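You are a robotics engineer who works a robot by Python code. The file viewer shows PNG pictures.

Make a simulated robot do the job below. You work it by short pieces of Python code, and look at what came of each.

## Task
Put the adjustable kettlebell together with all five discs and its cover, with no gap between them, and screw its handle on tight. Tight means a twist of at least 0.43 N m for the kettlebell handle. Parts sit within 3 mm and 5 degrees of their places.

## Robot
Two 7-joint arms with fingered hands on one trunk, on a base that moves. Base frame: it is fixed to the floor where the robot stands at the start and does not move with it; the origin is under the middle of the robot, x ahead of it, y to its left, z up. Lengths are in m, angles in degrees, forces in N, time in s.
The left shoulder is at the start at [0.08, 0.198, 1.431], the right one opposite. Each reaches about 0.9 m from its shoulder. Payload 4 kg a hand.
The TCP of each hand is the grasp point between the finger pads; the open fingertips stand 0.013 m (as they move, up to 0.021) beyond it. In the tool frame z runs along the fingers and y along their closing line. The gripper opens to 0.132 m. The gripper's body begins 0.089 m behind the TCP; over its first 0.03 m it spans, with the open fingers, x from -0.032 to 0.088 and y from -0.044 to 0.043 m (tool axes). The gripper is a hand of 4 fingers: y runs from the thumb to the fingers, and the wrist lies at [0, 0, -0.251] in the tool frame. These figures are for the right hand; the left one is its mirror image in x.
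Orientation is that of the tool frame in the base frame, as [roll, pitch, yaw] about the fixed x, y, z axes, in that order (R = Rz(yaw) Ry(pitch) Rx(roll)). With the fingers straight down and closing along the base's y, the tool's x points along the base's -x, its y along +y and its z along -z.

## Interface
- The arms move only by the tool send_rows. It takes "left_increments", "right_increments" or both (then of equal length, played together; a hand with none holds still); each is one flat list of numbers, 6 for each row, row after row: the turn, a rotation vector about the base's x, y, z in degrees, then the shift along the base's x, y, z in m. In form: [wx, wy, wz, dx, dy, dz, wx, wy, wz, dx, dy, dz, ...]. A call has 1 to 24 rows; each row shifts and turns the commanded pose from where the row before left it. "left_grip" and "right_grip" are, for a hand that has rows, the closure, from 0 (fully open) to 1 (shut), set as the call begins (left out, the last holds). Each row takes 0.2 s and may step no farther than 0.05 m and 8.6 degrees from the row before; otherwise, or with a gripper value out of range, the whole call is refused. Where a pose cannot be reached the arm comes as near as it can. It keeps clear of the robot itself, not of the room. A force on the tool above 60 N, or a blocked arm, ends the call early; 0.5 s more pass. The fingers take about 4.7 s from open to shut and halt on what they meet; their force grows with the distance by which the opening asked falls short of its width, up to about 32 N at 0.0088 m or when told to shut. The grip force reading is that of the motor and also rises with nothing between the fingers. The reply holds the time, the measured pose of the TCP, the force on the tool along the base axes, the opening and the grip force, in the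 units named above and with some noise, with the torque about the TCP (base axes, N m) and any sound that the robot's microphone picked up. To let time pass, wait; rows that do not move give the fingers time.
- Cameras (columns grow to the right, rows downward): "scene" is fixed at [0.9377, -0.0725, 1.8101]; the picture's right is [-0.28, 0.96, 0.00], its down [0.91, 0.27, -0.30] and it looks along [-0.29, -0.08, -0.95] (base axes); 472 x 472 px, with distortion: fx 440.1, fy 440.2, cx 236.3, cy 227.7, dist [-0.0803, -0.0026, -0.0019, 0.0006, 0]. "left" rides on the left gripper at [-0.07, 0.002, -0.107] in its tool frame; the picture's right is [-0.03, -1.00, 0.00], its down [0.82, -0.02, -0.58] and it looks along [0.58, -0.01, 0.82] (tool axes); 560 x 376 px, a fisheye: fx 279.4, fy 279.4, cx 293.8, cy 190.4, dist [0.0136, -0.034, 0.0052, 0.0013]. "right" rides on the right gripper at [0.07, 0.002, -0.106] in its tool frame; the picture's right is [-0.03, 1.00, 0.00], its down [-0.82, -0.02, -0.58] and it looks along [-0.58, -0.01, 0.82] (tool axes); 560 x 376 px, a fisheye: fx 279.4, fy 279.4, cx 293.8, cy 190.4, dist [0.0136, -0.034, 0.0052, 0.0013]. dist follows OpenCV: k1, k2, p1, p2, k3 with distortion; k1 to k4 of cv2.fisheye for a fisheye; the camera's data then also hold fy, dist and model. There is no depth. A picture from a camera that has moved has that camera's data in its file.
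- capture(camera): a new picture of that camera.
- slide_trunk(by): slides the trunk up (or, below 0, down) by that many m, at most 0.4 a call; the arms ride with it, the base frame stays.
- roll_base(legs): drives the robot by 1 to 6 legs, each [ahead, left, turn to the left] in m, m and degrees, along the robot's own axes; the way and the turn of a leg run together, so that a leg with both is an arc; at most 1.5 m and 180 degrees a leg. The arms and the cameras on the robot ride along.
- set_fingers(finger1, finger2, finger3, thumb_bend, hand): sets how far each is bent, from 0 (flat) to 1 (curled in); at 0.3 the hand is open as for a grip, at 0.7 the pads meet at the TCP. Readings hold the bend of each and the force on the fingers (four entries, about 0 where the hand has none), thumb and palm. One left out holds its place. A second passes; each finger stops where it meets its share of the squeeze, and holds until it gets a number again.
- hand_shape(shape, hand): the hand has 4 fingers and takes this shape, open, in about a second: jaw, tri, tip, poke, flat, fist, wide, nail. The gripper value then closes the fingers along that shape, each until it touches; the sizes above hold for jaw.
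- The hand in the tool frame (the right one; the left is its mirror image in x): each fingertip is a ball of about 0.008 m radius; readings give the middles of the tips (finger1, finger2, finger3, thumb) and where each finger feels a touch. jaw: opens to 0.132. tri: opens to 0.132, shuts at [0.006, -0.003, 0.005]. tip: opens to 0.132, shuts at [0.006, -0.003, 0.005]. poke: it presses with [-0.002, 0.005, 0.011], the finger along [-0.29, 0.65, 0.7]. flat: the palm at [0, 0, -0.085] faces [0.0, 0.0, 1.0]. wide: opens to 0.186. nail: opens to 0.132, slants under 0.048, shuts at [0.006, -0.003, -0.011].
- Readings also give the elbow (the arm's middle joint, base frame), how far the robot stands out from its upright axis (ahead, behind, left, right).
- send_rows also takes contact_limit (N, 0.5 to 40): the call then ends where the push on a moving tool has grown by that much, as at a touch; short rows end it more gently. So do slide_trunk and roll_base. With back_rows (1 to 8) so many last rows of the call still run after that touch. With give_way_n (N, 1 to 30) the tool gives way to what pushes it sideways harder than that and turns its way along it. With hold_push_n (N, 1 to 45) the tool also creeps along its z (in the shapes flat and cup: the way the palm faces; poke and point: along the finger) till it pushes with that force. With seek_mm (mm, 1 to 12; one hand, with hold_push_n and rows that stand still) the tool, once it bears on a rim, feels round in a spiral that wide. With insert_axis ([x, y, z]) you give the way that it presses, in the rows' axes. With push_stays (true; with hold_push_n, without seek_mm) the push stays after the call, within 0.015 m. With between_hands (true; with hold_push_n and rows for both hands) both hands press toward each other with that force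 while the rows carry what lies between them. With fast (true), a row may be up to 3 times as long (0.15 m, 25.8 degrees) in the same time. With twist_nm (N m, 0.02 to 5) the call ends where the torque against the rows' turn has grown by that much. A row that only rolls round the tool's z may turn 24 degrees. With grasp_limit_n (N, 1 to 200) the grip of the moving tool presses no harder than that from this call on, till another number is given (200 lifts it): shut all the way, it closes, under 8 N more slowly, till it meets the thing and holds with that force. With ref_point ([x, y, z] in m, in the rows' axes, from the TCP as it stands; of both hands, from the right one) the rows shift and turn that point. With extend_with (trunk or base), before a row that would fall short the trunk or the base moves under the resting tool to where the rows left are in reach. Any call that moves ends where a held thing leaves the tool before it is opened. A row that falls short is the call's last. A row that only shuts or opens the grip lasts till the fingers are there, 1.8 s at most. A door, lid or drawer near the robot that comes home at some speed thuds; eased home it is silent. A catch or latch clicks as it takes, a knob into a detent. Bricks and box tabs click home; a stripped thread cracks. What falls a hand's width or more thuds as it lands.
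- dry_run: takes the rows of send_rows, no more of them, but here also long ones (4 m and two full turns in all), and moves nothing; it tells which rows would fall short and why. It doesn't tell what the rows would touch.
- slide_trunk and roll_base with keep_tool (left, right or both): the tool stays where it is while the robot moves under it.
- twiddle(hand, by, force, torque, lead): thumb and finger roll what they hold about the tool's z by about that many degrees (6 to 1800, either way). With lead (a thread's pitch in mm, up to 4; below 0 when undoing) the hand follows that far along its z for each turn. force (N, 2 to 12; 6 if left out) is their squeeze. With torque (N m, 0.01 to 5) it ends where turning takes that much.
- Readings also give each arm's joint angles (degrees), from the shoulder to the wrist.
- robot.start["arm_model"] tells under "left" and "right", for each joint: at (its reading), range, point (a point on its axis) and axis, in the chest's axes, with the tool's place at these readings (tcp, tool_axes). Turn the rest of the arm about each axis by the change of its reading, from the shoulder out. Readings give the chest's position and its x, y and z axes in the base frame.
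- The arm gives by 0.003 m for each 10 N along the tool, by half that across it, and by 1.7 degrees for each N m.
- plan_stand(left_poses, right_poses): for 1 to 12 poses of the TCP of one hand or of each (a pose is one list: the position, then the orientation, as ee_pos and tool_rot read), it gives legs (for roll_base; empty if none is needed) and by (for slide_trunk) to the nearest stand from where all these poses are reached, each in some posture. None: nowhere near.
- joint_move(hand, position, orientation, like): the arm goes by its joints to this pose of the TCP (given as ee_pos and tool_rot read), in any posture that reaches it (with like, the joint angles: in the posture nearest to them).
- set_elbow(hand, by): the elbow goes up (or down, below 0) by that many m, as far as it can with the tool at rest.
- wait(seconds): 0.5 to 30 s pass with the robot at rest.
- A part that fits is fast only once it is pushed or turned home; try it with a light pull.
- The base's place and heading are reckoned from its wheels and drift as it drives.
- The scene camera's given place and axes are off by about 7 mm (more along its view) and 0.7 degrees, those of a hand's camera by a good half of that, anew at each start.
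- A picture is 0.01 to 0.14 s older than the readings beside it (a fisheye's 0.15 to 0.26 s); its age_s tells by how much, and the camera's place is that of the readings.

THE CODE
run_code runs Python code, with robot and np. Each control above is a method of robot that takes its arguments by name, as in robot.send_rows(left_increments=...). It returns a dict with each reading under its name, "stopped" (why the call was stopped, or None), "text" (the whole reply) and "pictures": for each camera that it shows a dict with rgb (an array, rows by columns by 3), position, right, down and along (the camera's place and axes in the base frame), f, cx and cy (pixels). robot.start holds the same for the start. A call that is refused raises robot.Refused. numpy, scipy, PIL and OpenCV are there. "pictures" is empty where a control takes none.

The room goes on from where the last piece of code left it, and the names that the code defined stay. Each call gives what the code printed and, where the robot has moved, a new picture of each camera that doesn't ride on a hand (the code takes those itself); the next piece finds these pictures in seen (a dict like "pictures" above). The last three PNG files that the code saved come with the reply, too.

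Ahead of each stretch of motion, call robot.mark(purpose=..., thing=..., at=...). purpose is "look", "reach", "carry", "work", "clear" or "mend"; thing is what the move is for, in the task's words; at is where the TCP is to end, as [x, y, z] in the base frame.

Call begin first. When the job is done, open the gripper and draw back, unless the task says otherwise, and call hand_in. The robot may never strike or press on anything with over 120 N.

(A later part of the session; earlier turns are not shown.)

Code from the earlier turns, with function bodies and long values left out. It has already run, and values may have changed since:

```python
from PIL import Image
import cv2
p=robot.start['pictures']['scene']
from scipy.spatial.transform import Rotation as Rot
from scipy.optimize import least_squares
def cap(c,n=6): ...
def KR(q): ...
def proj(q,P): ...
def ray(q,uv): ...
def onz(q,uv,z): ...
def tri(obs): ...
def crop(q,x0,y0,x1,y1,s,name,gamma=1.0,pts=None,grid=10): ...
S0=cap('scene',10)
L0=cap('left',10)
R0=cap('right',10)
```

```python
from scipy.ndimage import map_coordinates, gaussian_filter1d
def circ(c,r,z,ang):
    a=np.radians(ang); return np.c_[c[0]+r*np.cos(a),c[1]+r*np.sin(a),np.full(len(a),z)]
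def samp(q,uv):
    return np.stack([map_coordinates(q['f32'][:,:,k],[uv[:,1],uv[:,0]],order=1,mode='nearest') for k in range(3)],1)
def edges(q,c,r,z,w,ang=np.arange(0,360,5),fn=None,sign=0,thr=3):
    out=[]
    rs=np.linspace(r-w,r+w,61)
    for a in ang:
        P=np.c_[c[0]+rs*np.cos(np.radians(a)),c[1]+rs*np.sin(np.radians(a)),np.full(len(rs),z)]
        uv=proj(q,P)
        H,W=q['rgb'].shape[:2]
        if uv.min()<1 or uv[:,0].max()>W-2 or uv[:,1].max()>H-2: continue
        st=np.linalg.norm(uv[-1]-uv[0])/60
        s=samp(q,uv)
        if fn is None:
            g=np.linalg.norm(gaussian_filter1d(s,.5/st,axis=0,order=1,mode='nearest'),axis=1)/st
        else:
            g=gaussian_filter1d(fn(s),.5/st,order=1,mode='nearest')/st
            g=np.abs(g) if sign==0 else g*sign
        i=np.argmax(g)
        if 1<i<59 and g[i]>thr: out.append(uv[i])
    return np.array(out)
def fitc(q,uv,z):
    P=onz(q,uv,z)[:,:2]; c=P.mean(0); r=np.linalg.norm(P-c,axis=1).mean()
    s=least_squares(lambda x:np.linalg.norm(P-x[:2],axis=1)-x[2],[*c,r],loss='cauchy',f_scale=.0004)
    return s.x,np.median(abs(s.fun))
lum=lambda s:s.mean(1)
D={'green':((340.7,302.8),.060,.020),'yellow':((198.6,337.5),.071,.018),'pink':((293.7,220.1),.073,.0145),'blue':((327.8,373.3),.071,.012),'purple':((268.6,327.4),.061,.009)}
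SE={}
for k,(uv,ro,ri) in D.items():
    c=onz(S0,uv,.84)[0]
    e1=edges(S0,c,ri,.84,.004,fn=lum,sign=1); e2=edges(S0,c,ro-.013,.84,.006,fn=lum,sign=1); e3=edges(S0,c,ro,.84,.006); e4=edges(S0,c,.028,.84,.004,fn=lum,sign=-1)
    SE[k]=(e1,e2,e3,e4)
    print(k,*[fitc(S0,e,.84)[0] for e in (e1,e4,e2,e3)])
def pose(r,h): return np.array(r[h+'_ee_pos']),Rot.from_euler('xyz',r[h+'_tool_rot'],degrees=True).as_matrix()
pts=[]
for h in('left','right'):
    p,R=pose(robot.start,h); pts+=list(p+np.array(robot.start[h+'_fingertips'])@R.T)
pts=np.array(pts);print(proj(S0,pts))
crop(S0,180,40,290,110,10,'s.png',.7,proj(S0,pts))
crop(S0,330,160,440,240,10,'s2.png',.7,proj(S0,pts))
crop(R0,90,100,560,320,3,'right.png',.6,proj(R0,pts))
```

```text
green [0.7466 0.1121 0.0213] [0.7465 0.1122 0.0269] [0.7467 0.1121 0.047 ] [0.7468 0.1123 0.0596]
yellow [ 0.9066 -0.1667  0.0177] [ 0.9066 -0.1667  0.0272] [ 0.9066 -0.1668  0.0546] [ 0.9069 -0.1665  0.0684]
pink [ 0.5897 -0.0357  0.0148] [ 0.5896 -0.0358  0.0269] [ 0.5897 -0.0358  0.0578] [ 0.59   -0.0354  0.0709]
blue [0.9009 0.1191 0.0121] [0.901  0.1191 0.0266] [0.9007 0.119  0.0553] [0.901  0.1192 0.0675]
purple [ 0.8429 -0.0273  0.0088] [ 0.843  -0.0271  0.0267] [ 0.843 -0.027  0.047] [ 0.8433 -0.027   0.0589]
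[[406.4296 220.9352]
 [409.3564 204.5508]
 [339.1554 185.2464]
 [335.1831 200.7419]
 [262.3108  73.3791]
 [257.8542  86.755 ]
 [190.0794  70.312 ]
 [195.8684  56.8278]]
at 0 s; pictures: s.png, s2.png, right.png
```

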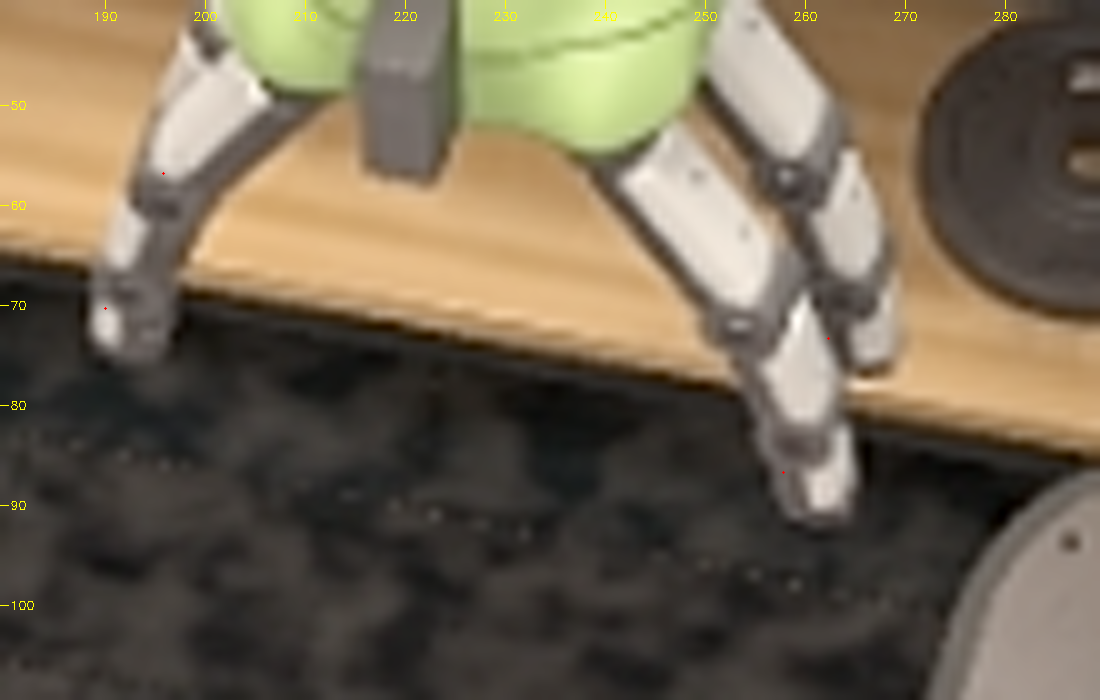

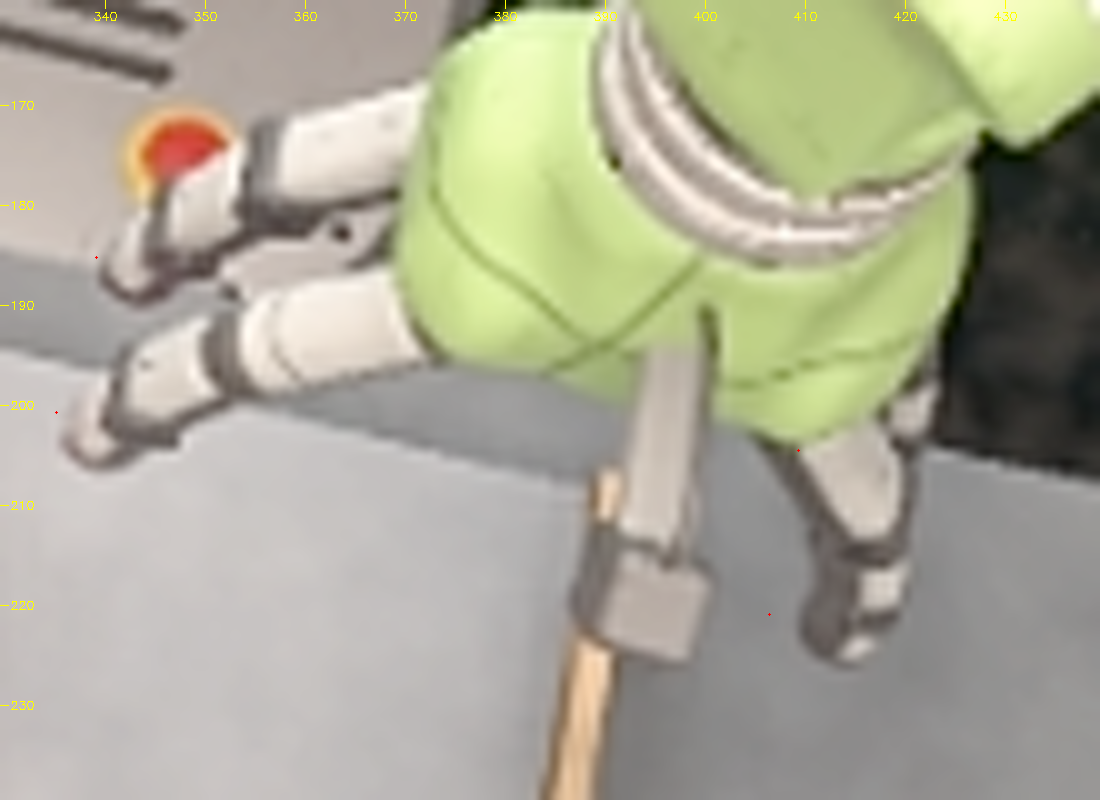

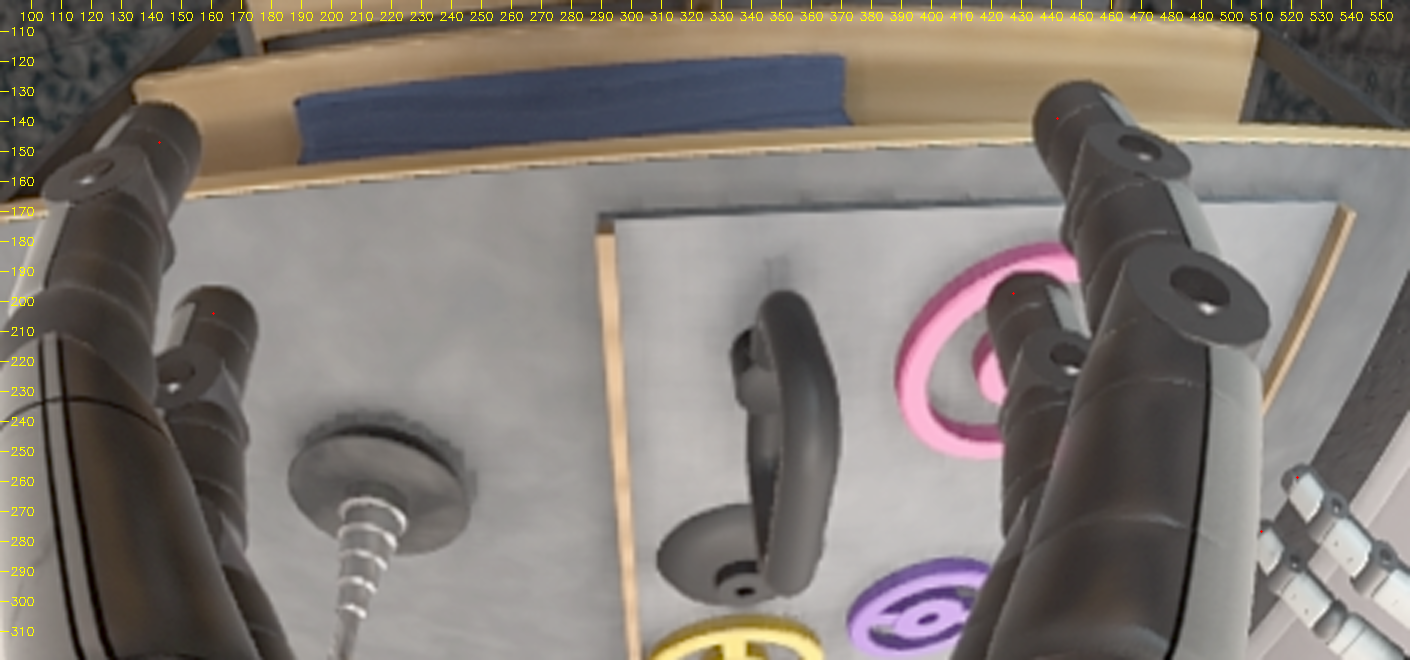

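```python
def corr(q,x):
    K,R=KR(q); o=dict(q)
    R2=R@Rot.from_rotvec(np.radians(x[3:6])).as_matrix()
    o['position']=q['position']+R@(np.array(x[:3])*1e-3); o['right'],o['down'],o['along']=R2.T
    return o
tips0=pts.copy()
known=[('S',0,(413,222)),('S',2,(343,186)),('S',3,(339.5,202.5)),('S',4,(266,73)),('S',5,(261,88)),('S',6,(192.5,72)),
('R',4,(448.5,141.5)),('R',5,(432,203.5)),('R',6,(162.5,208)),('R',7,(143,147.5)),
('L',0,(142.5,133)),('L',1,(160,195)),('L',2,(431.5,199.5)),('L',3,(451,138.5))]
PT={'post':[('S',(118.8,200.2)),('R',(202.3,323.6))],'cover':[('S',(213.8,271.7)),('R',(337.7,296.6))],
'yellow':[('S',(198.6,337.5)),('R',(334.6,324.2))],'pink':[('S',(293.7,220.1)),('L',(452.3,74.7))],'purple':[('S',(268.6,327.4)),('R',(398.8,306))],
'r1':[('S',(213.6,165.4)),('R',(291,177.7))],'r2':[('S',(154.7,366.7)),('R',(302.2,338.2))],'r3':[('S',(390.3,206.4)),('L',(234,152)),('R',(540,170.5))]}
names=list(PT); Q0={'S':S0,'L':L0,'R':R0}
X0=np.concatenate([np.zeros(18)]+[tri([(Q0[c],uv) for c,uv in PT[n]])[0] for n in names])
def res(x):
    Q={c:corr(Q0[c],x[6*i:6*i+6]) for i,c in enumerate('SLR')}
    r=[x[:18]/np.array([5,5,9,.5,.5,.5]+[2.5,2.5,4,.3,.3,.3]*2)]
    for c,i,uv in known: r.append((proj(Q[c],tips0[i])[0]-uv)/(1 if c=='S' else 2))
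    P=dict(zip(names,x[18:].reshape(-1,3)))
    for n in names:
        for c,uv in PT[n]: r.append((proj(Q[c],P[n])[0]-uv)/.4)
    r.append(np.array([P['yellow'][2]-P['pink'][2],P['purple'][2]-P['pink'][2],P['r1'][2]-P['r2'][2],P['r1'][2]-P['r3'][2]])/.0003)
    return np.concatenate(r)
s=least_squares(res,X0,x_scale='jac'); print(s.cost); print(s.x[:18].reshape(3,6)); print(dict(zip(names,s.x[18:].reshape(-1,3))))
CAL=dict(zip('SLR',s.x[:18].reshape(3,6)))
Sc,Lc,Rc=[corr(Q0[c],CAL[c]) for c in 'SLR']
print('base',tri([(Sc,(132.5,220)),(Rc,(216,264.5))]))
print('table corner',tri([(Sc,(69.3,131)),(Rc,(71,176))]))
for z in(.81,.82,.83):
    print(z,onz(Sc,[(69.3,131),(445,209.7),(417,456),(250,168)],z),onz(Rc,[(300,152.5),(400,148.5)],z),onz(Lc,[(400,166.7),(520,168.5)],z))
    print(' tray edge',onz(Sc,[(220,169.3),(255,176.8)],z),onz(Rc,[(370,169.5),(310,172.3)],z),onz(Lc,[(400,147.7),(510,154)],z))
for z in(.2,.3): print(onz(Sc,[(261,155),(384,125),(290,86)],z),onz(Lc,[(258,175),(382,175)],z))
```

```text
20.962412229702558
[[-4.3807 -0.5296  8.7803  0.2726 -0.2488  0.4488]
 [-1.1648  3.801   2.3186 -0.0841 -0.0784  0.0752]
 [-2.1439 -2.3065  1.8298 -0.3045  0.1391 -0.2987]]
{'post': array([ 0.6881, -0.4065,  0.957 ]), 'cover': array([ 0.7583, -0.1864,  0.8589]), 'yellow': array([ 0.9015, -0.1777,  0.8455]), 'pink': array([ 0.5898, -0.0474,  0.8455]), 'purple': array([ 0.8396, -0.0398,  0.8455]), 'r1': array([ 0.5059, -0.2664,  0.8405]), 'r2': array([ 0.9857, -0.2503,  0.8405]), 'r3': array([0.4924, 0.1652, 0.8405])}
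base (array([ 0.6895, -0.4065,  0.8356]), [array([0.3, 0.1]), array([-0.4,  0.1])])
table corner (array([ 0.5027, -0.6572,  0.8181]), [array([-0.1, -0.2]), array([ 0.3, -0. ])])
0.81 [[ 0.4995 -0.6614  0.81  ]
 [ 0.4495  0.304   0.81  ]
 [ 1.0124  0.3318  0.81  ]
 [ 0.4746 -0.1821  0.81  ]] [[ 0.4854 -0.2544  0.81  ]
 [ 0.4791 -0.1143  0.81  ]] [[ 0.4623 -0.0276  0.81  ]
 [ 0.4722 -0.2396  0.81  ]]
 tray edge [[ 0.4983 -0.2525  0.81  ]
 [ 0.4941 -0.1639  0.81  ]] [[ 0.5135 -0.1544  0.81  ]
 [ 0.5171 -0.2406  0.81  ]] [[ 0.4883 -0.0217  0.81  ]
 [ 0.4941 -0.2034  0.81  ]]
0.82 [[ 0.5039 -0.6556  0.82  ]
 [ 0.4544  0.3002  0.82  ]
 [ 1.0116  0.3277  0.82  ]
 [ 0.4792 -0.181   0.82  ]] [[ 0.4801 -0.2545  0.82  ]
 [ 0.474  -0.1187  0.82  ]] [[ 0.4681 -0.0229  0.82  ]
 [ 0.4776 -0.2274  0.82  ]]
 tray edge [[ 0.5027 -0.2507  0.82  ]
 [ 0.4986 -0.163   0.82  ]] [[ 0.5074 -0.1575  0.82  ]
 [ 0.5109 -0.2412  0.82  ]] [[ 0.4931 -0.0172  0.82  ]
 [ 0.4987 -0.1925  0.82  ]]
0.83 [[ 0.5083 -0.6497  0.83  ]
 [ 0.4593  0.2963  0.83  ]
 [ 1.0108  0.3235  0.83  ]
 [ 0.4839 -0.18    0.83  ]] [[ 0.4748 -0.2547  0.83  ]
 [ 0.4689 -0.123   0.83  ]] [[ 0.4738 -0.0182  0.83  ]
 [ 0.483  -0.2152  0.83  ]]
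 tray edge [[ 0.5071 -0.249   0.83  ]
 [ 0.503  -0.1621  0.83  ]] [[ 0.5012 -0.1606  0.83  ]
 [ 0.5047 -0.2417  0.83  ]] [[ 0.4979 -0.0127  0.83  ]
 [ 0.5033 -0.1815  0.83  ]]
[[ 0.123  -0.219   0.2   ]
 [-0.1549  0.2386  0.2   ]
 [-0.2303 -0.1848  0.2   ]] [[ 0.0585  0.2311  0.2   ]
 [ 0.0715 -0.2486  0.2   ]]
[[ 0.1737 -0.2102  0.3   ]
 [-0.0868  0.2189  0.3   ]
 [-0.1575 -0.1781  0.3   ]] [[ 0.1219  0.2171  0.3   ]
 [ 0.1335 -0.2089  0.3   ]]
at 0 s; pictures: none, as the robot has not moved
```

```python
crop(R0,150,0,560,180,3,'right.png',.45,grid=20)
crop(S0,240,0,420,200,6,'s.png',.5)
for z in(0.03,.1,.2,.3): print(onz(Rc,[(410,1.5)],z))
for uv in[(300,67),(300,82),(300,107),(300,144)]:
    v=ray(Rc,uv)[0]; print(uv,[Rc['position']+v*(x-Rc['position'][0])/v[0] for x in (.48,.50)])
def TR(yaw,tilt):
    # tool rotation: fingers down, leaning forward along heading yaw by tilt; camera on the near side (right hand)
    return (Rot.from_euler('z',yaw,degrees=True)*Rot.from_euler('y',180-tilt,degrees=True)).as_matrix()
def eul(R): return list(Rot.from_matrix(R).as_euler('xyz',degrees=True))
print(TR(0,30))
C={}
for k in D:
    f=[fitc(Sc,e,.8455)[0] for e in SE[k]]; C[k]=f[3][:2]; print(k,f[3][:2],[round(a[2],4) for a in f])
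P=[[*C['green'],.85,*eul(TR(30,33))],[*C['yellow'],.85,*eul(TR(5,33))],[*C['pink'],.85,*eul(TR(0,0))],[*C['blue'],.85,*eul(TR(25,33))],[*C['purple'],.85,*eul(TR(15,33))],[.758,-.186,.85,*eul(TR(0,0))],[.689,-.406,1.0,*eul(TR(0,33))],[.689,-.406,.85,*eul(TR(0,33))],[.689,-.406,1.08,*eul(TR(0,0))],[.58,-.18,.93,*eul(TR(0,0))]]
print(robot.plan_stand(right_poses=[[float(a) for a in p] for p in P]))
```

```text
[[0.2123 0.1945 0.03  ]]
[[0.2184 0.166  0.1   ]]
[[0.227  0.1253 0.2   ]]
[[0.2357 0.0846 0.3   ]]
(300, 67) [array([ 0.48  , -0.2426,  0.208 ]), array([ 0.5   , -0.2407,  0.0986])]
(300, 82) [array([ 0.48  , -0.247 ,  0.4274]), array([ 0.5   , -0.2456,  0.3436])]
(300, 107) [array([ 0.48  , -0.251 ,  0.6338]), array([ 0.5   , -0.2501,  0.5742])]
(300, 144) [array([ 0.48  , -0.2541,  0.7949]), array([ 0.5   , -0.2535,  0.7541])]
[[-0.866  0.     0.5  ]
 [ 0.     1.     0.   ]
 [-0.5    0.    -0.866]]
green [0.7461 0.0982] [np.float64(0.0209), np.float64(0.0463), np.float64(0.0587), np.float64(0.0265)]
yellow [ 0.9021 -0.1776] [np.float64(0.0175), np.float64(0.0539), np.float64(0.0675), np.float64(0.0269)]
pink [ 0.5901 -0.0465] [np.float64(0.0146), np.float64(0.057), np.float64(0.07), np.float64(0.0266)]
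blue [0.8984 0.104 ] [np.float64(0.0119), np.float64(0.0544), np.float64(0.0664), np.float64(0.0262)]
purple [ 0.8402 -0.0395] [np.float64(0.0087), np.float64(0.0464), np.float64(0.0581), np.float64(0.0263)]
{'stopped': None, 'text': 'legs: [[0.15, 0.075, 0.0], [0.0, 0.0, 30.0]]\nby: -0.1', 'legs': [[0.15, 0.075, 0.0], [0.0, 0.0, 30.0]], 'by': -0.1, 'pictures': {}}
at 0 s; pictures: scene, right.png, s.png
```

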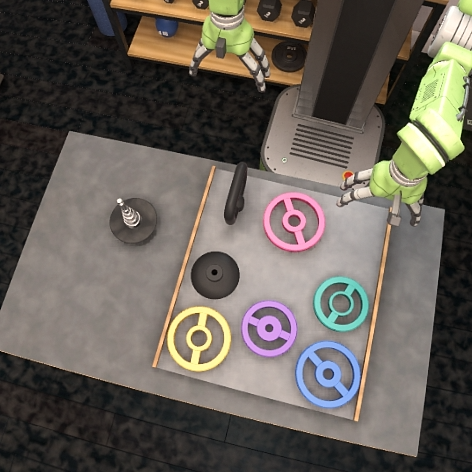

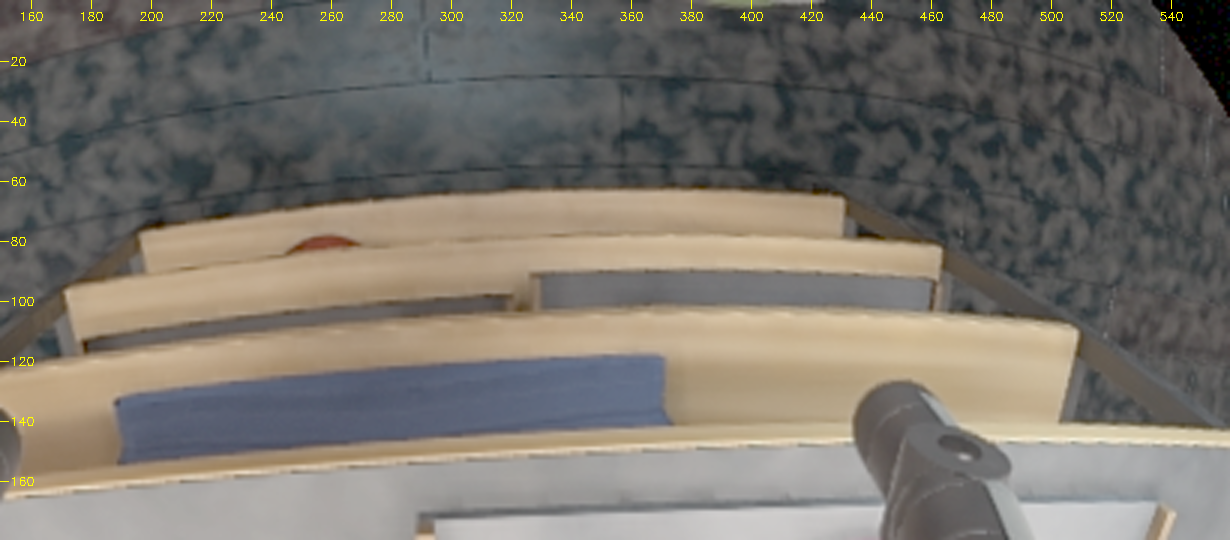

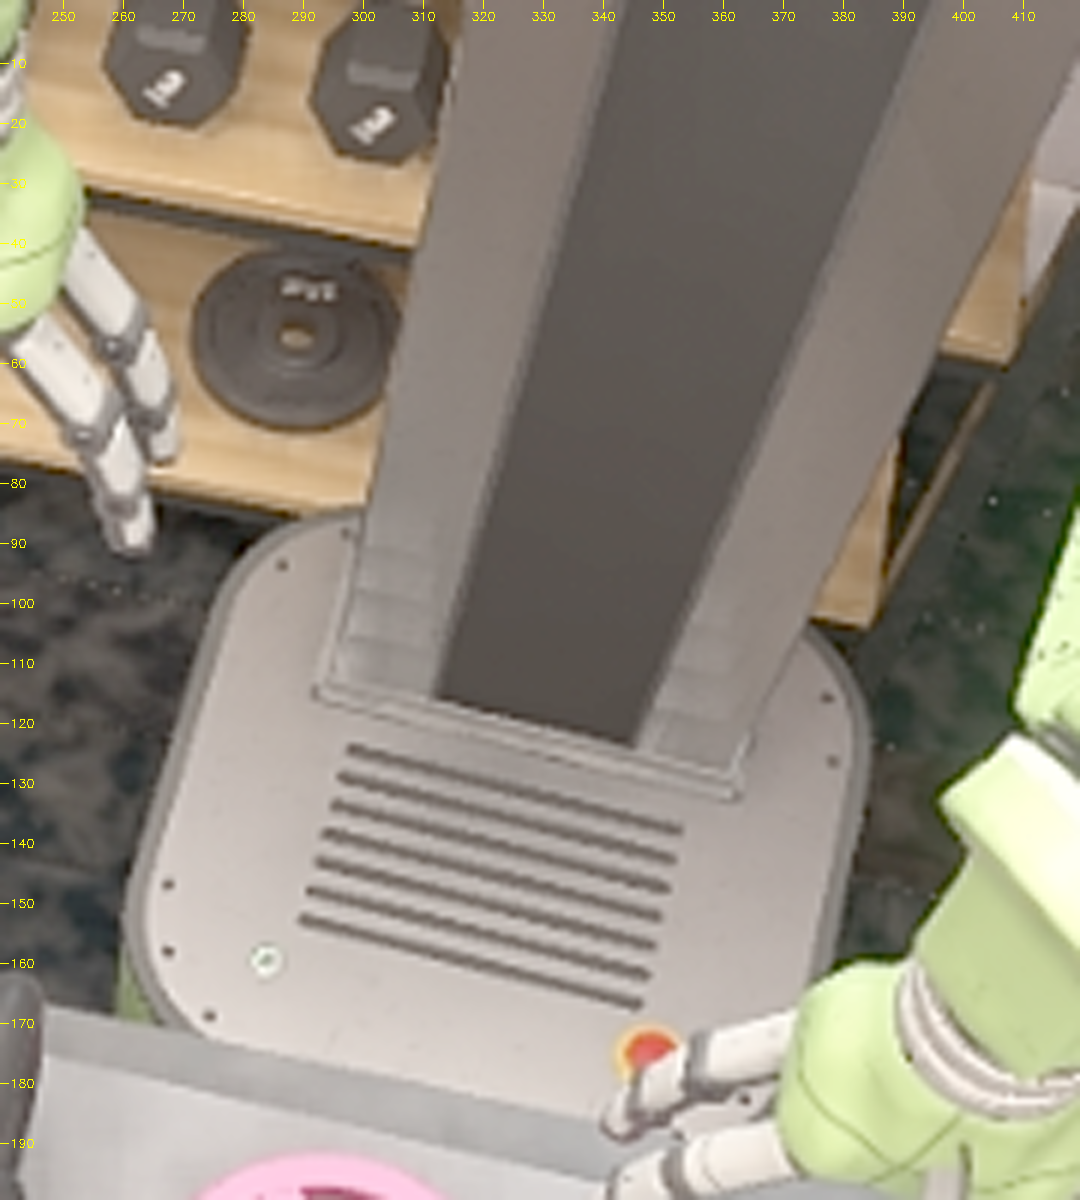

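```python
AM=robot.start['arm_model']
def fk(h,qd):
    m=AM[h]; R=np.eye(3); t=np.zeros(3); js=[]
    for a,p,ax,q in zip(m['at'],m['point'],m['axis'],qd):
        p=np.array(p); ax=np.array(ax)/np.linalg.norm(ax); js.append(R@p+t)
        Rj=Rot.from_rotvec(ax*np.radians(q-a)).as_matrix()
        t=t+R@(p-Rj@p); R=R@Rj
    return R@np.array(m['tcp'])+t,R@np.array(m['tool_axes']).T,js
def ik(h,p,R,ch,hd=0,q0=None):
    Rz=Rot.from_euler('z',hd,degrees=True).as_matrix()
    p=Rz.T@(np.array(p)-ch); R=Rz.T@R
    rg=np.array(AM[h]['range']); q0=np.array(AM[h]['at'] if q0 is None else q0)
    def f(q):
        a,b,_=fk(h,q); return np.r_[(a-p)*1000,np.degrees(Rot.from_matrix(b@R.T).as_rotvec())*3,(q-q0)*.003]
    s=least_squares(f,np.clip(q0,rg[:,0]+3,rg[:,1]-3),bounds=(rg[:,0]+2,rg[:,1]-2),max_nfev=60)
    js=fk(h,s.x)[2]
    return s.x,np.linalg.norm(s.fun[:6]),Rz@js[3]+ch,np.linalg.norm(js[5]-js[1])
GP=np.array([.018,0,.010])
T=[('green',[*C['green'],.838],38,35),('yellow',[*C['yellow'],.838],6,35),('pink',[*C['pink'],.838],25,0),('blue',[*C['blue'],.838],32,35),('purple',[*C['purple'],.838],15,35),('cover',[.758,-.186,.85],0,0),('postlo',[.689,-.406,.845],0,35),('posthi',[.689,-.406,1.0],0,35),('postv',[.689,-.406,1.09],0,0),('handle',[.58,-.18,.94],0,0),('handlehi',[.6,-.22,1.09],0,0)]
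for ch in([.163,-.02,1.25],[.163,-.02,1.30]):
    print(ch)
    for n,g,y,t in T:
        R=TR(y,t); q,e,el,d=ik('right',np.array(g)-(R@GP if t else 0),R,np.array(ch)); print(n,q.round(),round(e,2),el.round(2),round(d,3))
print(tri([(Sc,(236,202)),(Rc,(343,229.5)),(Lc,(544,107))]))
```

```text
[0.163, -0.02, 1.25]
green [-30.   6.  40.  64. 158.  90.  56.] 0.0 [ 0.38 -0.14  0.99] 0.499
yellow [ -3.  23.  30.  50. 159.  81.  63.] 0.0 [ 0.46 -0.21  1.03] 0.561
pink [-26. -14.  57.  73. 113. 157.  23.] 0.0 [ 0.33 -0.17  0.99] 0.421
blue [-26.  58. -12.  49. 162.  71.  64.] 7.02 [ 0.5  -0.09  1.07] 0.625
purple [-17.  13.  36.  58. 154.  86.  67.] 0.0 [ 0.42 -0.16  1.  ] 0.526
cover [ -3.  20.  37.  52. 125. 142.  38.] 0.0 [ 0.46 -0.2   1.03] 0.54
postlo [ 31.  -5.  29.  97. 162. 109.  28.] 0.0 [ 0.31 -0.26  0.94] 0.409
posthi [ 31.  -6.  61.  84. 146. 137.  17.] 0.0 [ 0.36 -0.29  1.02] 0.367
postv [ 23.  24.  93.   4. 108. 162.  -5.] 16.67 [ 0.43 -0.3   1.21] 0.488
handle [ -6. -41.  93.  70. 108. 162.  24.] 16.84 [ 0.29 -0.21  1.05] 0.331
handlehi [  1. -39.  93.  90. 108. 162.  17.] 89.12 [ 0.29 -0.22  1.05] 0.261
[0.163, -0.02, 1.3]
green [-30.   6.  35.  61. 162.  80.  59.] 0.0 [ 0.38 -0.14  1.03] 0.52
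yellow [ -3.  25.  23.  48. 162.  73.  66.] 0.0 [ 0.46 -0.21  1.06] 0.579
pink [-26. -13.  48.  74. 125. 141.  36.] 0.0 [ 0.32 -0.18  1.02] 0.443
blue [-27.  59. -12.  38. 162.  59.  72.] 15.32 [ 0.5  -0.09  1.13] 0.638
purple [-17.  14.  32.  55. 157.  77.  70.] 0.0 [ 0.42 -0.16  1.04] 0.545
cover [ -3.  20.  32.  50. 134. 129.  47.] 0.0 [ 0.45 -0.2   1.07] 0.556
postlo [ 30.  13. -12. 115. 162. 105.  31.] 6.02 [ 0.31 -0.26  0.97] 0.432
posthi [ 31. -11.  58.  85. 153. 125.  23.] 0.0 [ 0.34 -0.28  1.05] 0.374
postv [ 23.  19.  91.   8. 108. 162.  -5.] 0.0 [ 0.42 -0.29  1.23] 0.489
handle [ -6. -35.  85.  68. 108. 162.  24.] 0.0 [ 0.29 -0.21  1.08] 0.359
handlehi [  0. -39.  93.  83. 108. 162.  17.] 65.28 [ 0.29 -0.22  1.1 ] 0.287
(array([ 0.5858, -0.1899,  0.8547]), [array([-1.8, -1. ]), array([ 2.8, -0.6]), array([-0.2, -1.8])])
at 0 s; pictures: none, as the robot has not moved
```

```python
for ch in([.168,0.0,1.24],):
  for n,g,ys,t in [('green',[*C['green'],.838],(25,38,50),35),('yellow',[*C['yellow'],.838],(-10,6,20),35),('pink',[*C['pink'],.838],(10,30,50),35),('pinkhi',[*C['pink'],1.0],(10,30,50),35),('blue',[*C['blue'],.838],(20,32,45,55),35),('postlo',[.689,-.406,.845],(-15,0,15,30),35),('posthi',[.689,-.406,1.0],(-15,0,15,30),35)]:
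    for y in ys:
        R=TR(y,t); q,e,el,d=ik('right',np.array(g)-(R@GP if t else 0),R,np.array(ch)); print(n,y,q.round(),round(e,2),el.round(2),round(d,3))
# handle outline
for uv in[(350,196.5),(352,298),(360,240),(357,280)]:
    v=ray(Rc,uv)[0]; print(uv,Rc['position']+v*(-.188-Rc['position'][1])/v[1])
print(onz(Sc,[(242.5,161.3),(229.3,224.3),(229,192),(241.5,194)],.94))
def TL(yaw,tilt): return TR(yaw,tilt)@np.diag([-1,-1,1])
for p,y,t in[([.58,.36,1.0],-55,20),([.62,.40,1.0],-55,25),([.55,.40,1.0],-50,30)]:
    print(ik('left',p,TL(y,t),np.array(ch)))
```

```text
green 25 [-32.   3.  42.  68. 148.  93.  69.] 0.0 [ 0.37 -0.12  0.98] 0.481
green 38 [-28.   2.  43.  67. 158.  93.  53.] 0.0 [ 0.38 -0.13  0.98] 0.482
green 50 [-25.  19.  10.  88. 162. 103.  36.] 0.01 [ 0.4  -0.13  0.95] 0.49
yellow -10 [ -5.  23.  30.  52. 147.  85.  80.] 0.0 [ 0.47 -0.18  1.01] 0.555
yellow 6 [ -1.  22.  32.  52. 159.  84.  60.] 0.0 [ 0.46 -0.19  1.01] 0.552
yellow 20 [  2.  43. -12.  79. 162.  94.  41.] 7.45 [ 0.48 -0.2   0.99] 0.559
pink 10 [-31. -37.  46. 110. 136. 104.  76.] 0.0 [ 0.21 -0.22  0.95] 0.304
pink 30 [-20. -39.  48. 109. 155. 101.  50.] 0.0 [ 0.2  -0.21  0.95] 0.301
pink 50 [-10. -21.  26. 119. 162. 118.  18.] 0.0 [ 0.24 -0.2   0.92] 0.317
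pinkhi 10 [-31. -27.  65. 110. 102. 154.  37.] 0.0 [ 0.3  -0.17  0.98] 0.248
pinkhi 30 [-20. -27.  65. 111. 122. 153.  20.] 0.0 [ 0.3  -0.18  0.98] 0.243
pinkhi 50 [-10. -27.  69. 104. 137. 156.  -0.] 0.0 [ 0.31 -0.19  0.99] 0.263
blue 20 [-26.  43.  16.  38. 156.  73.  76.] 0.0 [ 0.49 -0.08  1.06] 0.611
blue 32 [-24.  55. -12.  57. 162.  78.  60.] 4.05 [ 0.5  -0.09  1.05] 0.611
blue 45 [-23.  56. -12.  57. 162.  82.  47.] 23.24 [ 0.5  -0.08  1.05] 0.612
blue 55 [-23.  58. -12.  55. 162.  85.  36.] 36.66 [ 0.51 -0.08  1.06] 0.615
postlo -15 [ 29. -17.  50.  85. 157. 101.  46.] 0.0 [ 0.31 -0.23  0.96] 0.397
postlo 0 [ 34.  -4.  29.  96. 162. 112.  25.] 0.0 [ 0.32 -0.25  0.94] 0.41
postlo 15 [ 38.  22. -12. 115. 162. 127.   4.] 2.76 [ 0.35 -0.27  0.93] 0.432
postlo 30 [ 40.  27. -12. 108. 162. 136. -17.] 3.35 [ 0.36 -0.3   0.94] 0.461
posthi -15 [ 29.  -6.  61.  87. 136. 137.  29.] 0.0 [ 0.37 -0.27  1.01] 0.359
posthi 0 [ 34.  -4.  62.  82. 146. 140.  14.] 0.0 [ 0.37 -0.28  1.01] 0.373
posthi 15 [ 38.  -1.  62.  75. 151. 145.  -4.] 0.0 [ 0.37 -0.3   1.03] 0.398
posthi 30 [ 40.   4.  63.  66. 152. 154. -24.] 0.0 [ 0.38 -0.31  1.04] 0.429
(350, 196.5) [ 0.5335 -0.188   0.8466]
(352, 298) [ 0.6308 -0.188   0.9434]
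(360, 240) [ 0.5375 -0.188   0.9243]
(357, 280) [ 0.5866 -0.188   0.9452]
[[ 0.5241 -0.1882  0.94  ]
 [ 0.6695 -0.1753  0.94  ]
 [ 0.6009 -0.1961  0.94  ]
 [ 0.598  -0.1695  0.94  ]]
(array([ 40.4416, -33.1323,  93.    ,  68.9922, 134.3158, 162.    , -61.1644]), np.float64(37.16958922992483), array([0.2999, 0.2444, 1.0466]), np.float64(0.3331996683451038))
(array([ 43.2209, -10.9757,  93.    ,  39.205 , 138.1345, 162.    , -64.5103]), np.float64(17.324061179535427), array([0.3469, 0.2935, 1.0879]), np.float64(0.4197303123970841))
(array([ 54.4492, -33.2282,  93.    ,  65.6508, 146.2933, 162.    , -63.4864]), np.float64(34.26782686488828), array([0.2869, 0.256 , 1.0464]), np.float64(0.3439544943184675))
at 0 s; pictures: none, as the robot has not moved
```

```python
ST={'r':robot.start}
CMD={h:pose(robot.start,h) for h in('left','right')}
def show(r,h='right'):
    ST['r']=r
    ks=['ee_pos','tool_rot','ft_force','ft_torque','finger_gap','grip_force','finger forces','joint angles']
    print('t',r.get('time'),'stopped:',r['stopped'],'|',' '.join(f"{k}={r.get(h+'_'+k)}" for k in ks))
    ex=[l for l in r['text'].split('\n') if l.split(':')[0] not in robot.start]
    if ex: print('   ',ex)
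    return r
VIEWS=[]
def view(c,tag,n=8):
    q=cap(c,n); q['cam']=c; q['tag']=tag; q['st']=ST['r']; VIEWS.append(q); return q
def cq(q): return corr(q,CAL[q['cam'][0].upper()])
S0['cam']='scene';L0['cam']='left';R0['cam']='right'
robot.mark(purpose='reach',thing='green disc',at=[0.544,-0.249,1.038])
r=show(robot.roll_base(legs=[[0.165,0.01,0]]))
print(r['text'])
R1=view('right','R1');L1=view('left','L1');S1=view('scene','S1')
crop(R1,0,0,560,376,2.5,'right.png',.7,grid=20);crop(L1,0,0,560,376,2.5,'left.png',.7,grid=20)
```

```text
t 2.2 stopped: None | ee_pos=[0.5481, -0.2468, 1.0385] tool_rot=[180.0, -0.2, -179.9] ft_force=[-1.0, 0.0, -0.8] ft_torque=[-0.01, -0.02, -0.03] finger_gap=0.1317 grip_force=0.1 finger forces=[0.1, 0.1, 0.0, 0.0, 0.0, 0.1] joint angles=[11.6, -40.0, 74.2, 83.3, 108.1, 161.4, 6.5]
time: 2.2
left_ee_pos: [0.7284, 0.1153, 0.9854]
left_tool_rot: [179.9, -0.1, -179.8]
left_ft_force: [-0.3, 0.4, 0.6]
left_ft_torque: [-0.03, 0.06, 0.02]
left_finger_gap: 0.1319
left_grip_force: 0.0
left_shape: jaw
left_bend: [0.3, 0.3, 0.3, 0.3]
left_finger forces: [0.0, 0.0, 0.0, 0.0, 0.0, 0.0]
left_fingertips: [[-0.0181, 0.0737, 0.005], [0.0185, 0.0736, 0.0053], [0.0183, -0.0737, 0.0051], [-0.0173, -0.0742, 0.0047]]
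left_joint angles: [-11.1, 28.0, 1.2, 83.8, 119.2, 148.7, -139.6]
left_elbow: [0.4343, 0.1749, 1.1532]
right_ee_pos: [0.5481, -0.2468, 1.0385]
right_tool_rot: [180.0, -0.2, -179.9]
right_ft_force: [-1.0, 0.0, -0.8]
right_ft_torque: [-0.01, -0.02, -0.03]
right_finger_gap: 0.1317
right_grip_force: 0.1
right_shape: jaw
right_bend: [0.3, 0.3, 0.3, 0.3]
right_finger forces: [0.1, 0.1, 0.0, 0.0, 0.0, 0.1]
right_fingertips: [[0.0176, 0.0737, 0.0055], [-0.0176, 0.0737, 0.0049], [-0.0182, -0.0744, 0.0051], [0.0178, -0.0734, 0.0046]]
right_joint angles: [11.6, -40.0, 74.2, 83.3, 108.1, 161.4, 6.5]
right_elbow: [0.2594, -0.1901, 1.1871]
trunk travel left (down, up): [-0.84, 0.0]
robot x, y, heading: [0.1658, 0.0117, -0.0]
stands out: [0.657, 0.275, 0.277, 0.342]
chest position: [0.171, 0.0121, 1.4303]
chest axes: [[1.0, 0.0023, -0.0038], [-0.0023, 1.0, 0.0004], [0.0038, -0.0004, 1.0]]
at 2 s; pictures: scene, right.png, left.png
```

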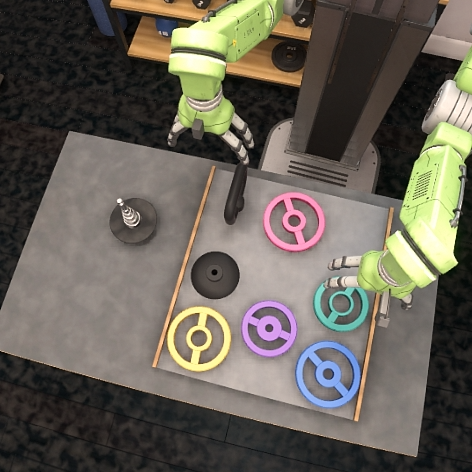

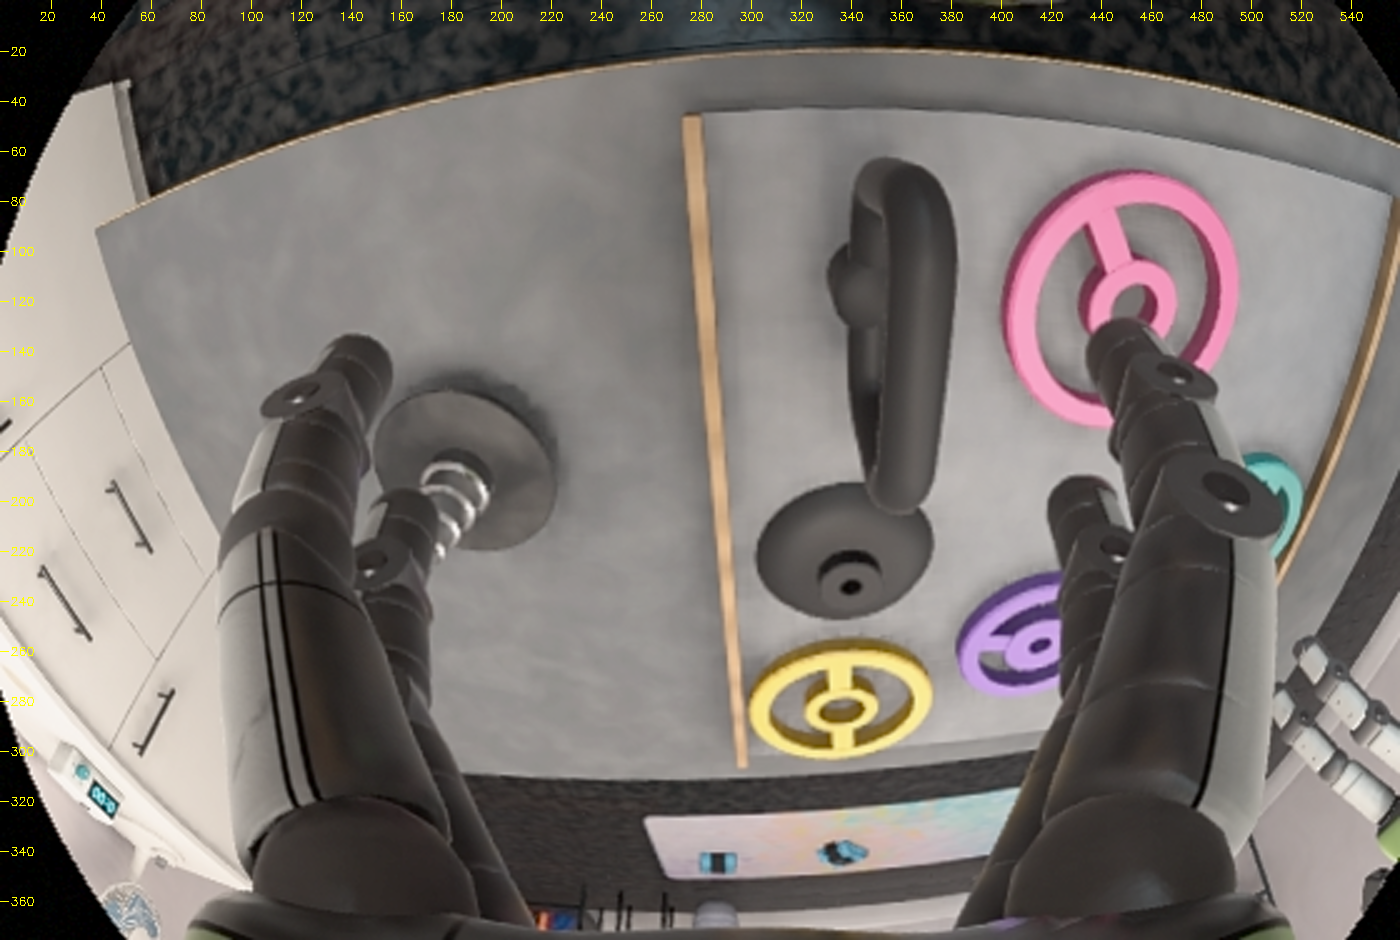

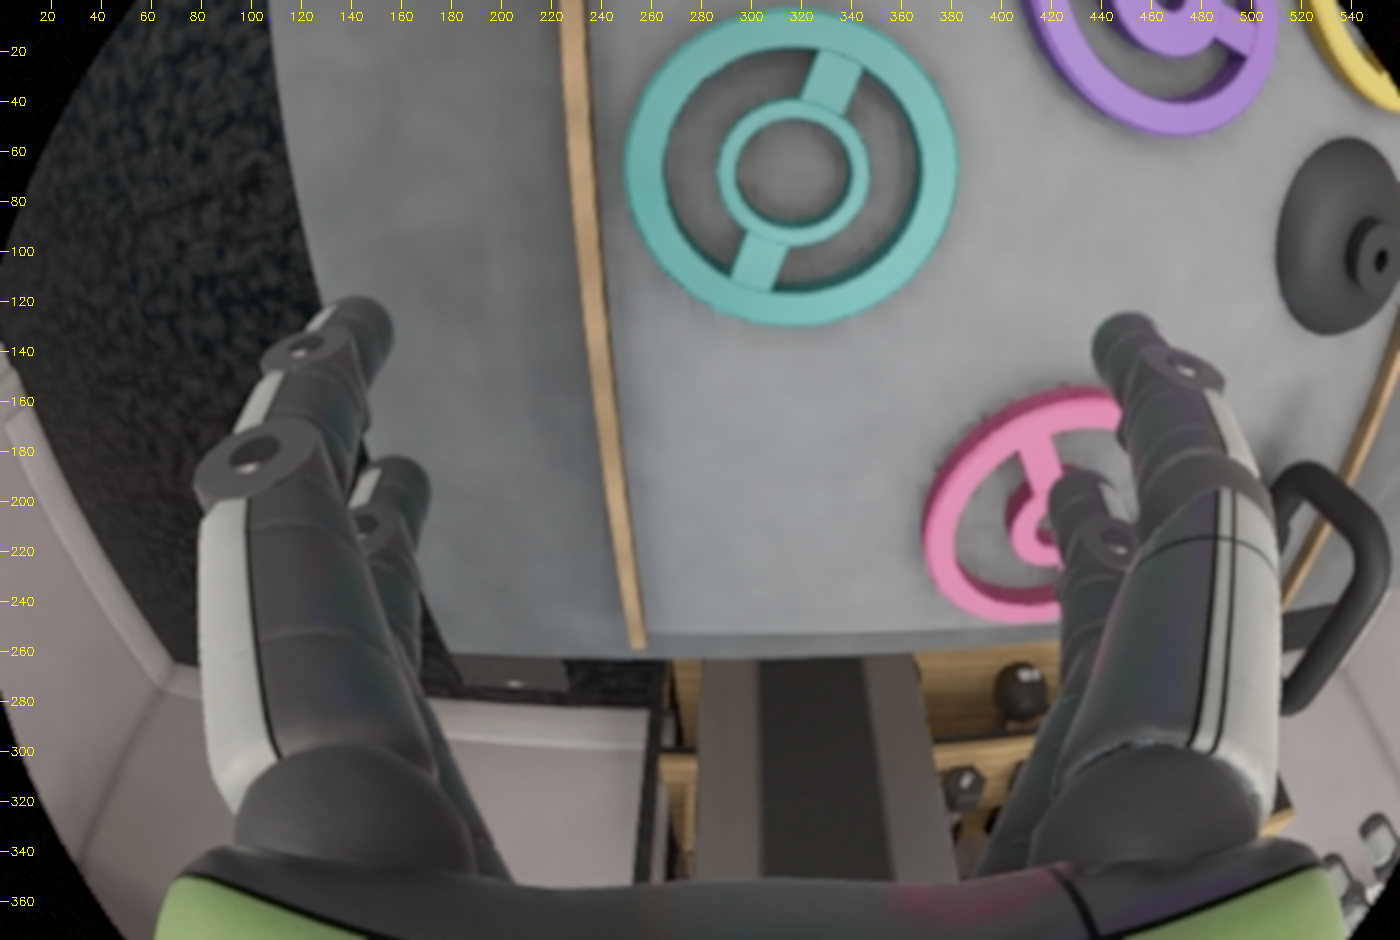

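```python
from scipy.spatial.transform import Slerp
def path(start,wps,v=.04,w=7.5,rnd=.0,n=None):
    P=np.array([start[0]]+[np.array(a[0],float) for a in wps]); Rs=Rot.from_matrix([start[1]]+[a[1] for a in wps])
    d=np.maximum(np.linalg.norm(np.diff(P,axis=0),axis=1)/v,np.degrees((Rs[1:]*Rs[:-1].inv()).magnitude())/w)+1e-6
    s=np.r_[0,np.cumsum(d)]; sl=Slerp(s,Rs)
    if n is None: n=int(np.ceil(s[-1]))+(2 if s[-1]>2 else 1 if s[-1]>.6 else 0)
    wt=np.minimum(1,np.minimum(np.arange(1,n+1),np.arange(n,0,-1))/3.); u=np.r_[0,np.cumsum(wt)]/wt.sum()*s[-1]
    out=[]
    for t in np.clip(u,0,s[-1]):
        h=min(rnd/v,t,s[-1]-t); tt=np.linspace(t-h,t+h,11)
        out.append((np.array([np.interp(tt,s,P[:,k]).mean() for k in range(3)]),sl(t).as_matrix()))
    return out
def rows(ps):
    o=[]
    for a,b in zip(ps[:-1],ps[1:]): o+=list(np.degrees(Rot.from_matrix(b[1]@a[1].T).as_rotvec()))+list(b[0]-a[0])
    return [float(x) for x in o]
def cur(h='right'): return pose(ST['r'],h)
def Rz(a): return Rot.from_euler('z',a,degrees=True).as_matrix()
pl,Rl=cur('left'); sh=np.array([.248,.21,0])
lw=[(sh+Rz(a)@(pl-sh),Rz(a)@Rl) for a in(16,32,48)]
Rg=TR(38,35)
tg=np.array([*C['green'],.838+.065+.19])-Rg@GP
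pr=path(cur(),[(tg,Rg)],n=13); plft=path((pl,Rl),lw,n=13,rnd=.03)
print(robot.dry_run(left_increments=rows(plft),right_increments=rows(pr))['text'])
robot.mark(purpose='reach',thing='green disc',at=[float(a) for a in tg-[0,0,.19]])
r=show(robot.send_rows(left_increments=rows(plft),right_increments=rows(pr)));show(r,'left');print(tg,eul(Rg),r['chest position'])
R2=view('right','R2');L2=view('left','L2');S2=view('scene','S2')
crop(R2,0,0,560,376,2.5,'right.png',.7,grid=20);crop(L2,0,0,560,376,2,'left.png',.7,grid=20)
```

```text
every row is in reach
left fingertips at the last pose, as now bent (base frame): [[0.593, 0.568, 0.982], [0.569, 0.541, 0.982], [0.679, 0.442, 0.982], [0.703, 0.469, 0.982]]
right fingertips at the last pose, as now bent (base frame): [[0.695, 0.156, 1.098], [0.718, 0.174, 1.119], [0.809, 0.057, 1.119], [0.786, 0.039, 1.098]]
t 6.1 stopped: None | ee_pos=[0.7473, 0.1053, 1.1136] tool_rot=[179.8, 35.3, -142.0] ft_force=[-0.7, -1.0, -0.4] ft_torque=[0.02, 0.01, 0.0] finger_gap=0.1317 grip_force=0.1 finger forces=[0.0, 0.0, 0.0, 0.0, 0.0, 0.1] joint angles=[-27.3, 4.6, 42.8, 77.5, 151.1, 109.3, 46.2]
    ["left joints allow a turn about the tool's z of: [30.0, -310.0]", "right joints allow a turn about the tool's z of: [120.0, -220.0]"]
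t 6.1 stopped: None | ee_pos=[0.6366, 0.505, 0.9865] tool_rot=[179.7, 0.1, -132.0] ft_force=[0.4, 0.3, 0.4] ft_torque=[0.04, 0.03, 0.01] finger_gap=0.1319 grip_force=0.1 finger forces=[0.1, 0.1, 0.0, 0.1, 0.0, 0.0] joint angles=[36.8, 26.2, 5.2, 81.6, 119.2, 148.5, -139.6]
    ["left joints allow a turn about the tool's z of: [30.0, -310.0]", "right joints allow a turn about the tool's z of: [120.0, -220.0]"]
[0.7532 0.1038 1.1115] [np.float64(-180.0), np.float64(34.999999999999986), np.float64(-142.00000000000003)] [0.1686, 0.0137, 1.43]
at 6 s; pictures: scene, right.png, left.png
```

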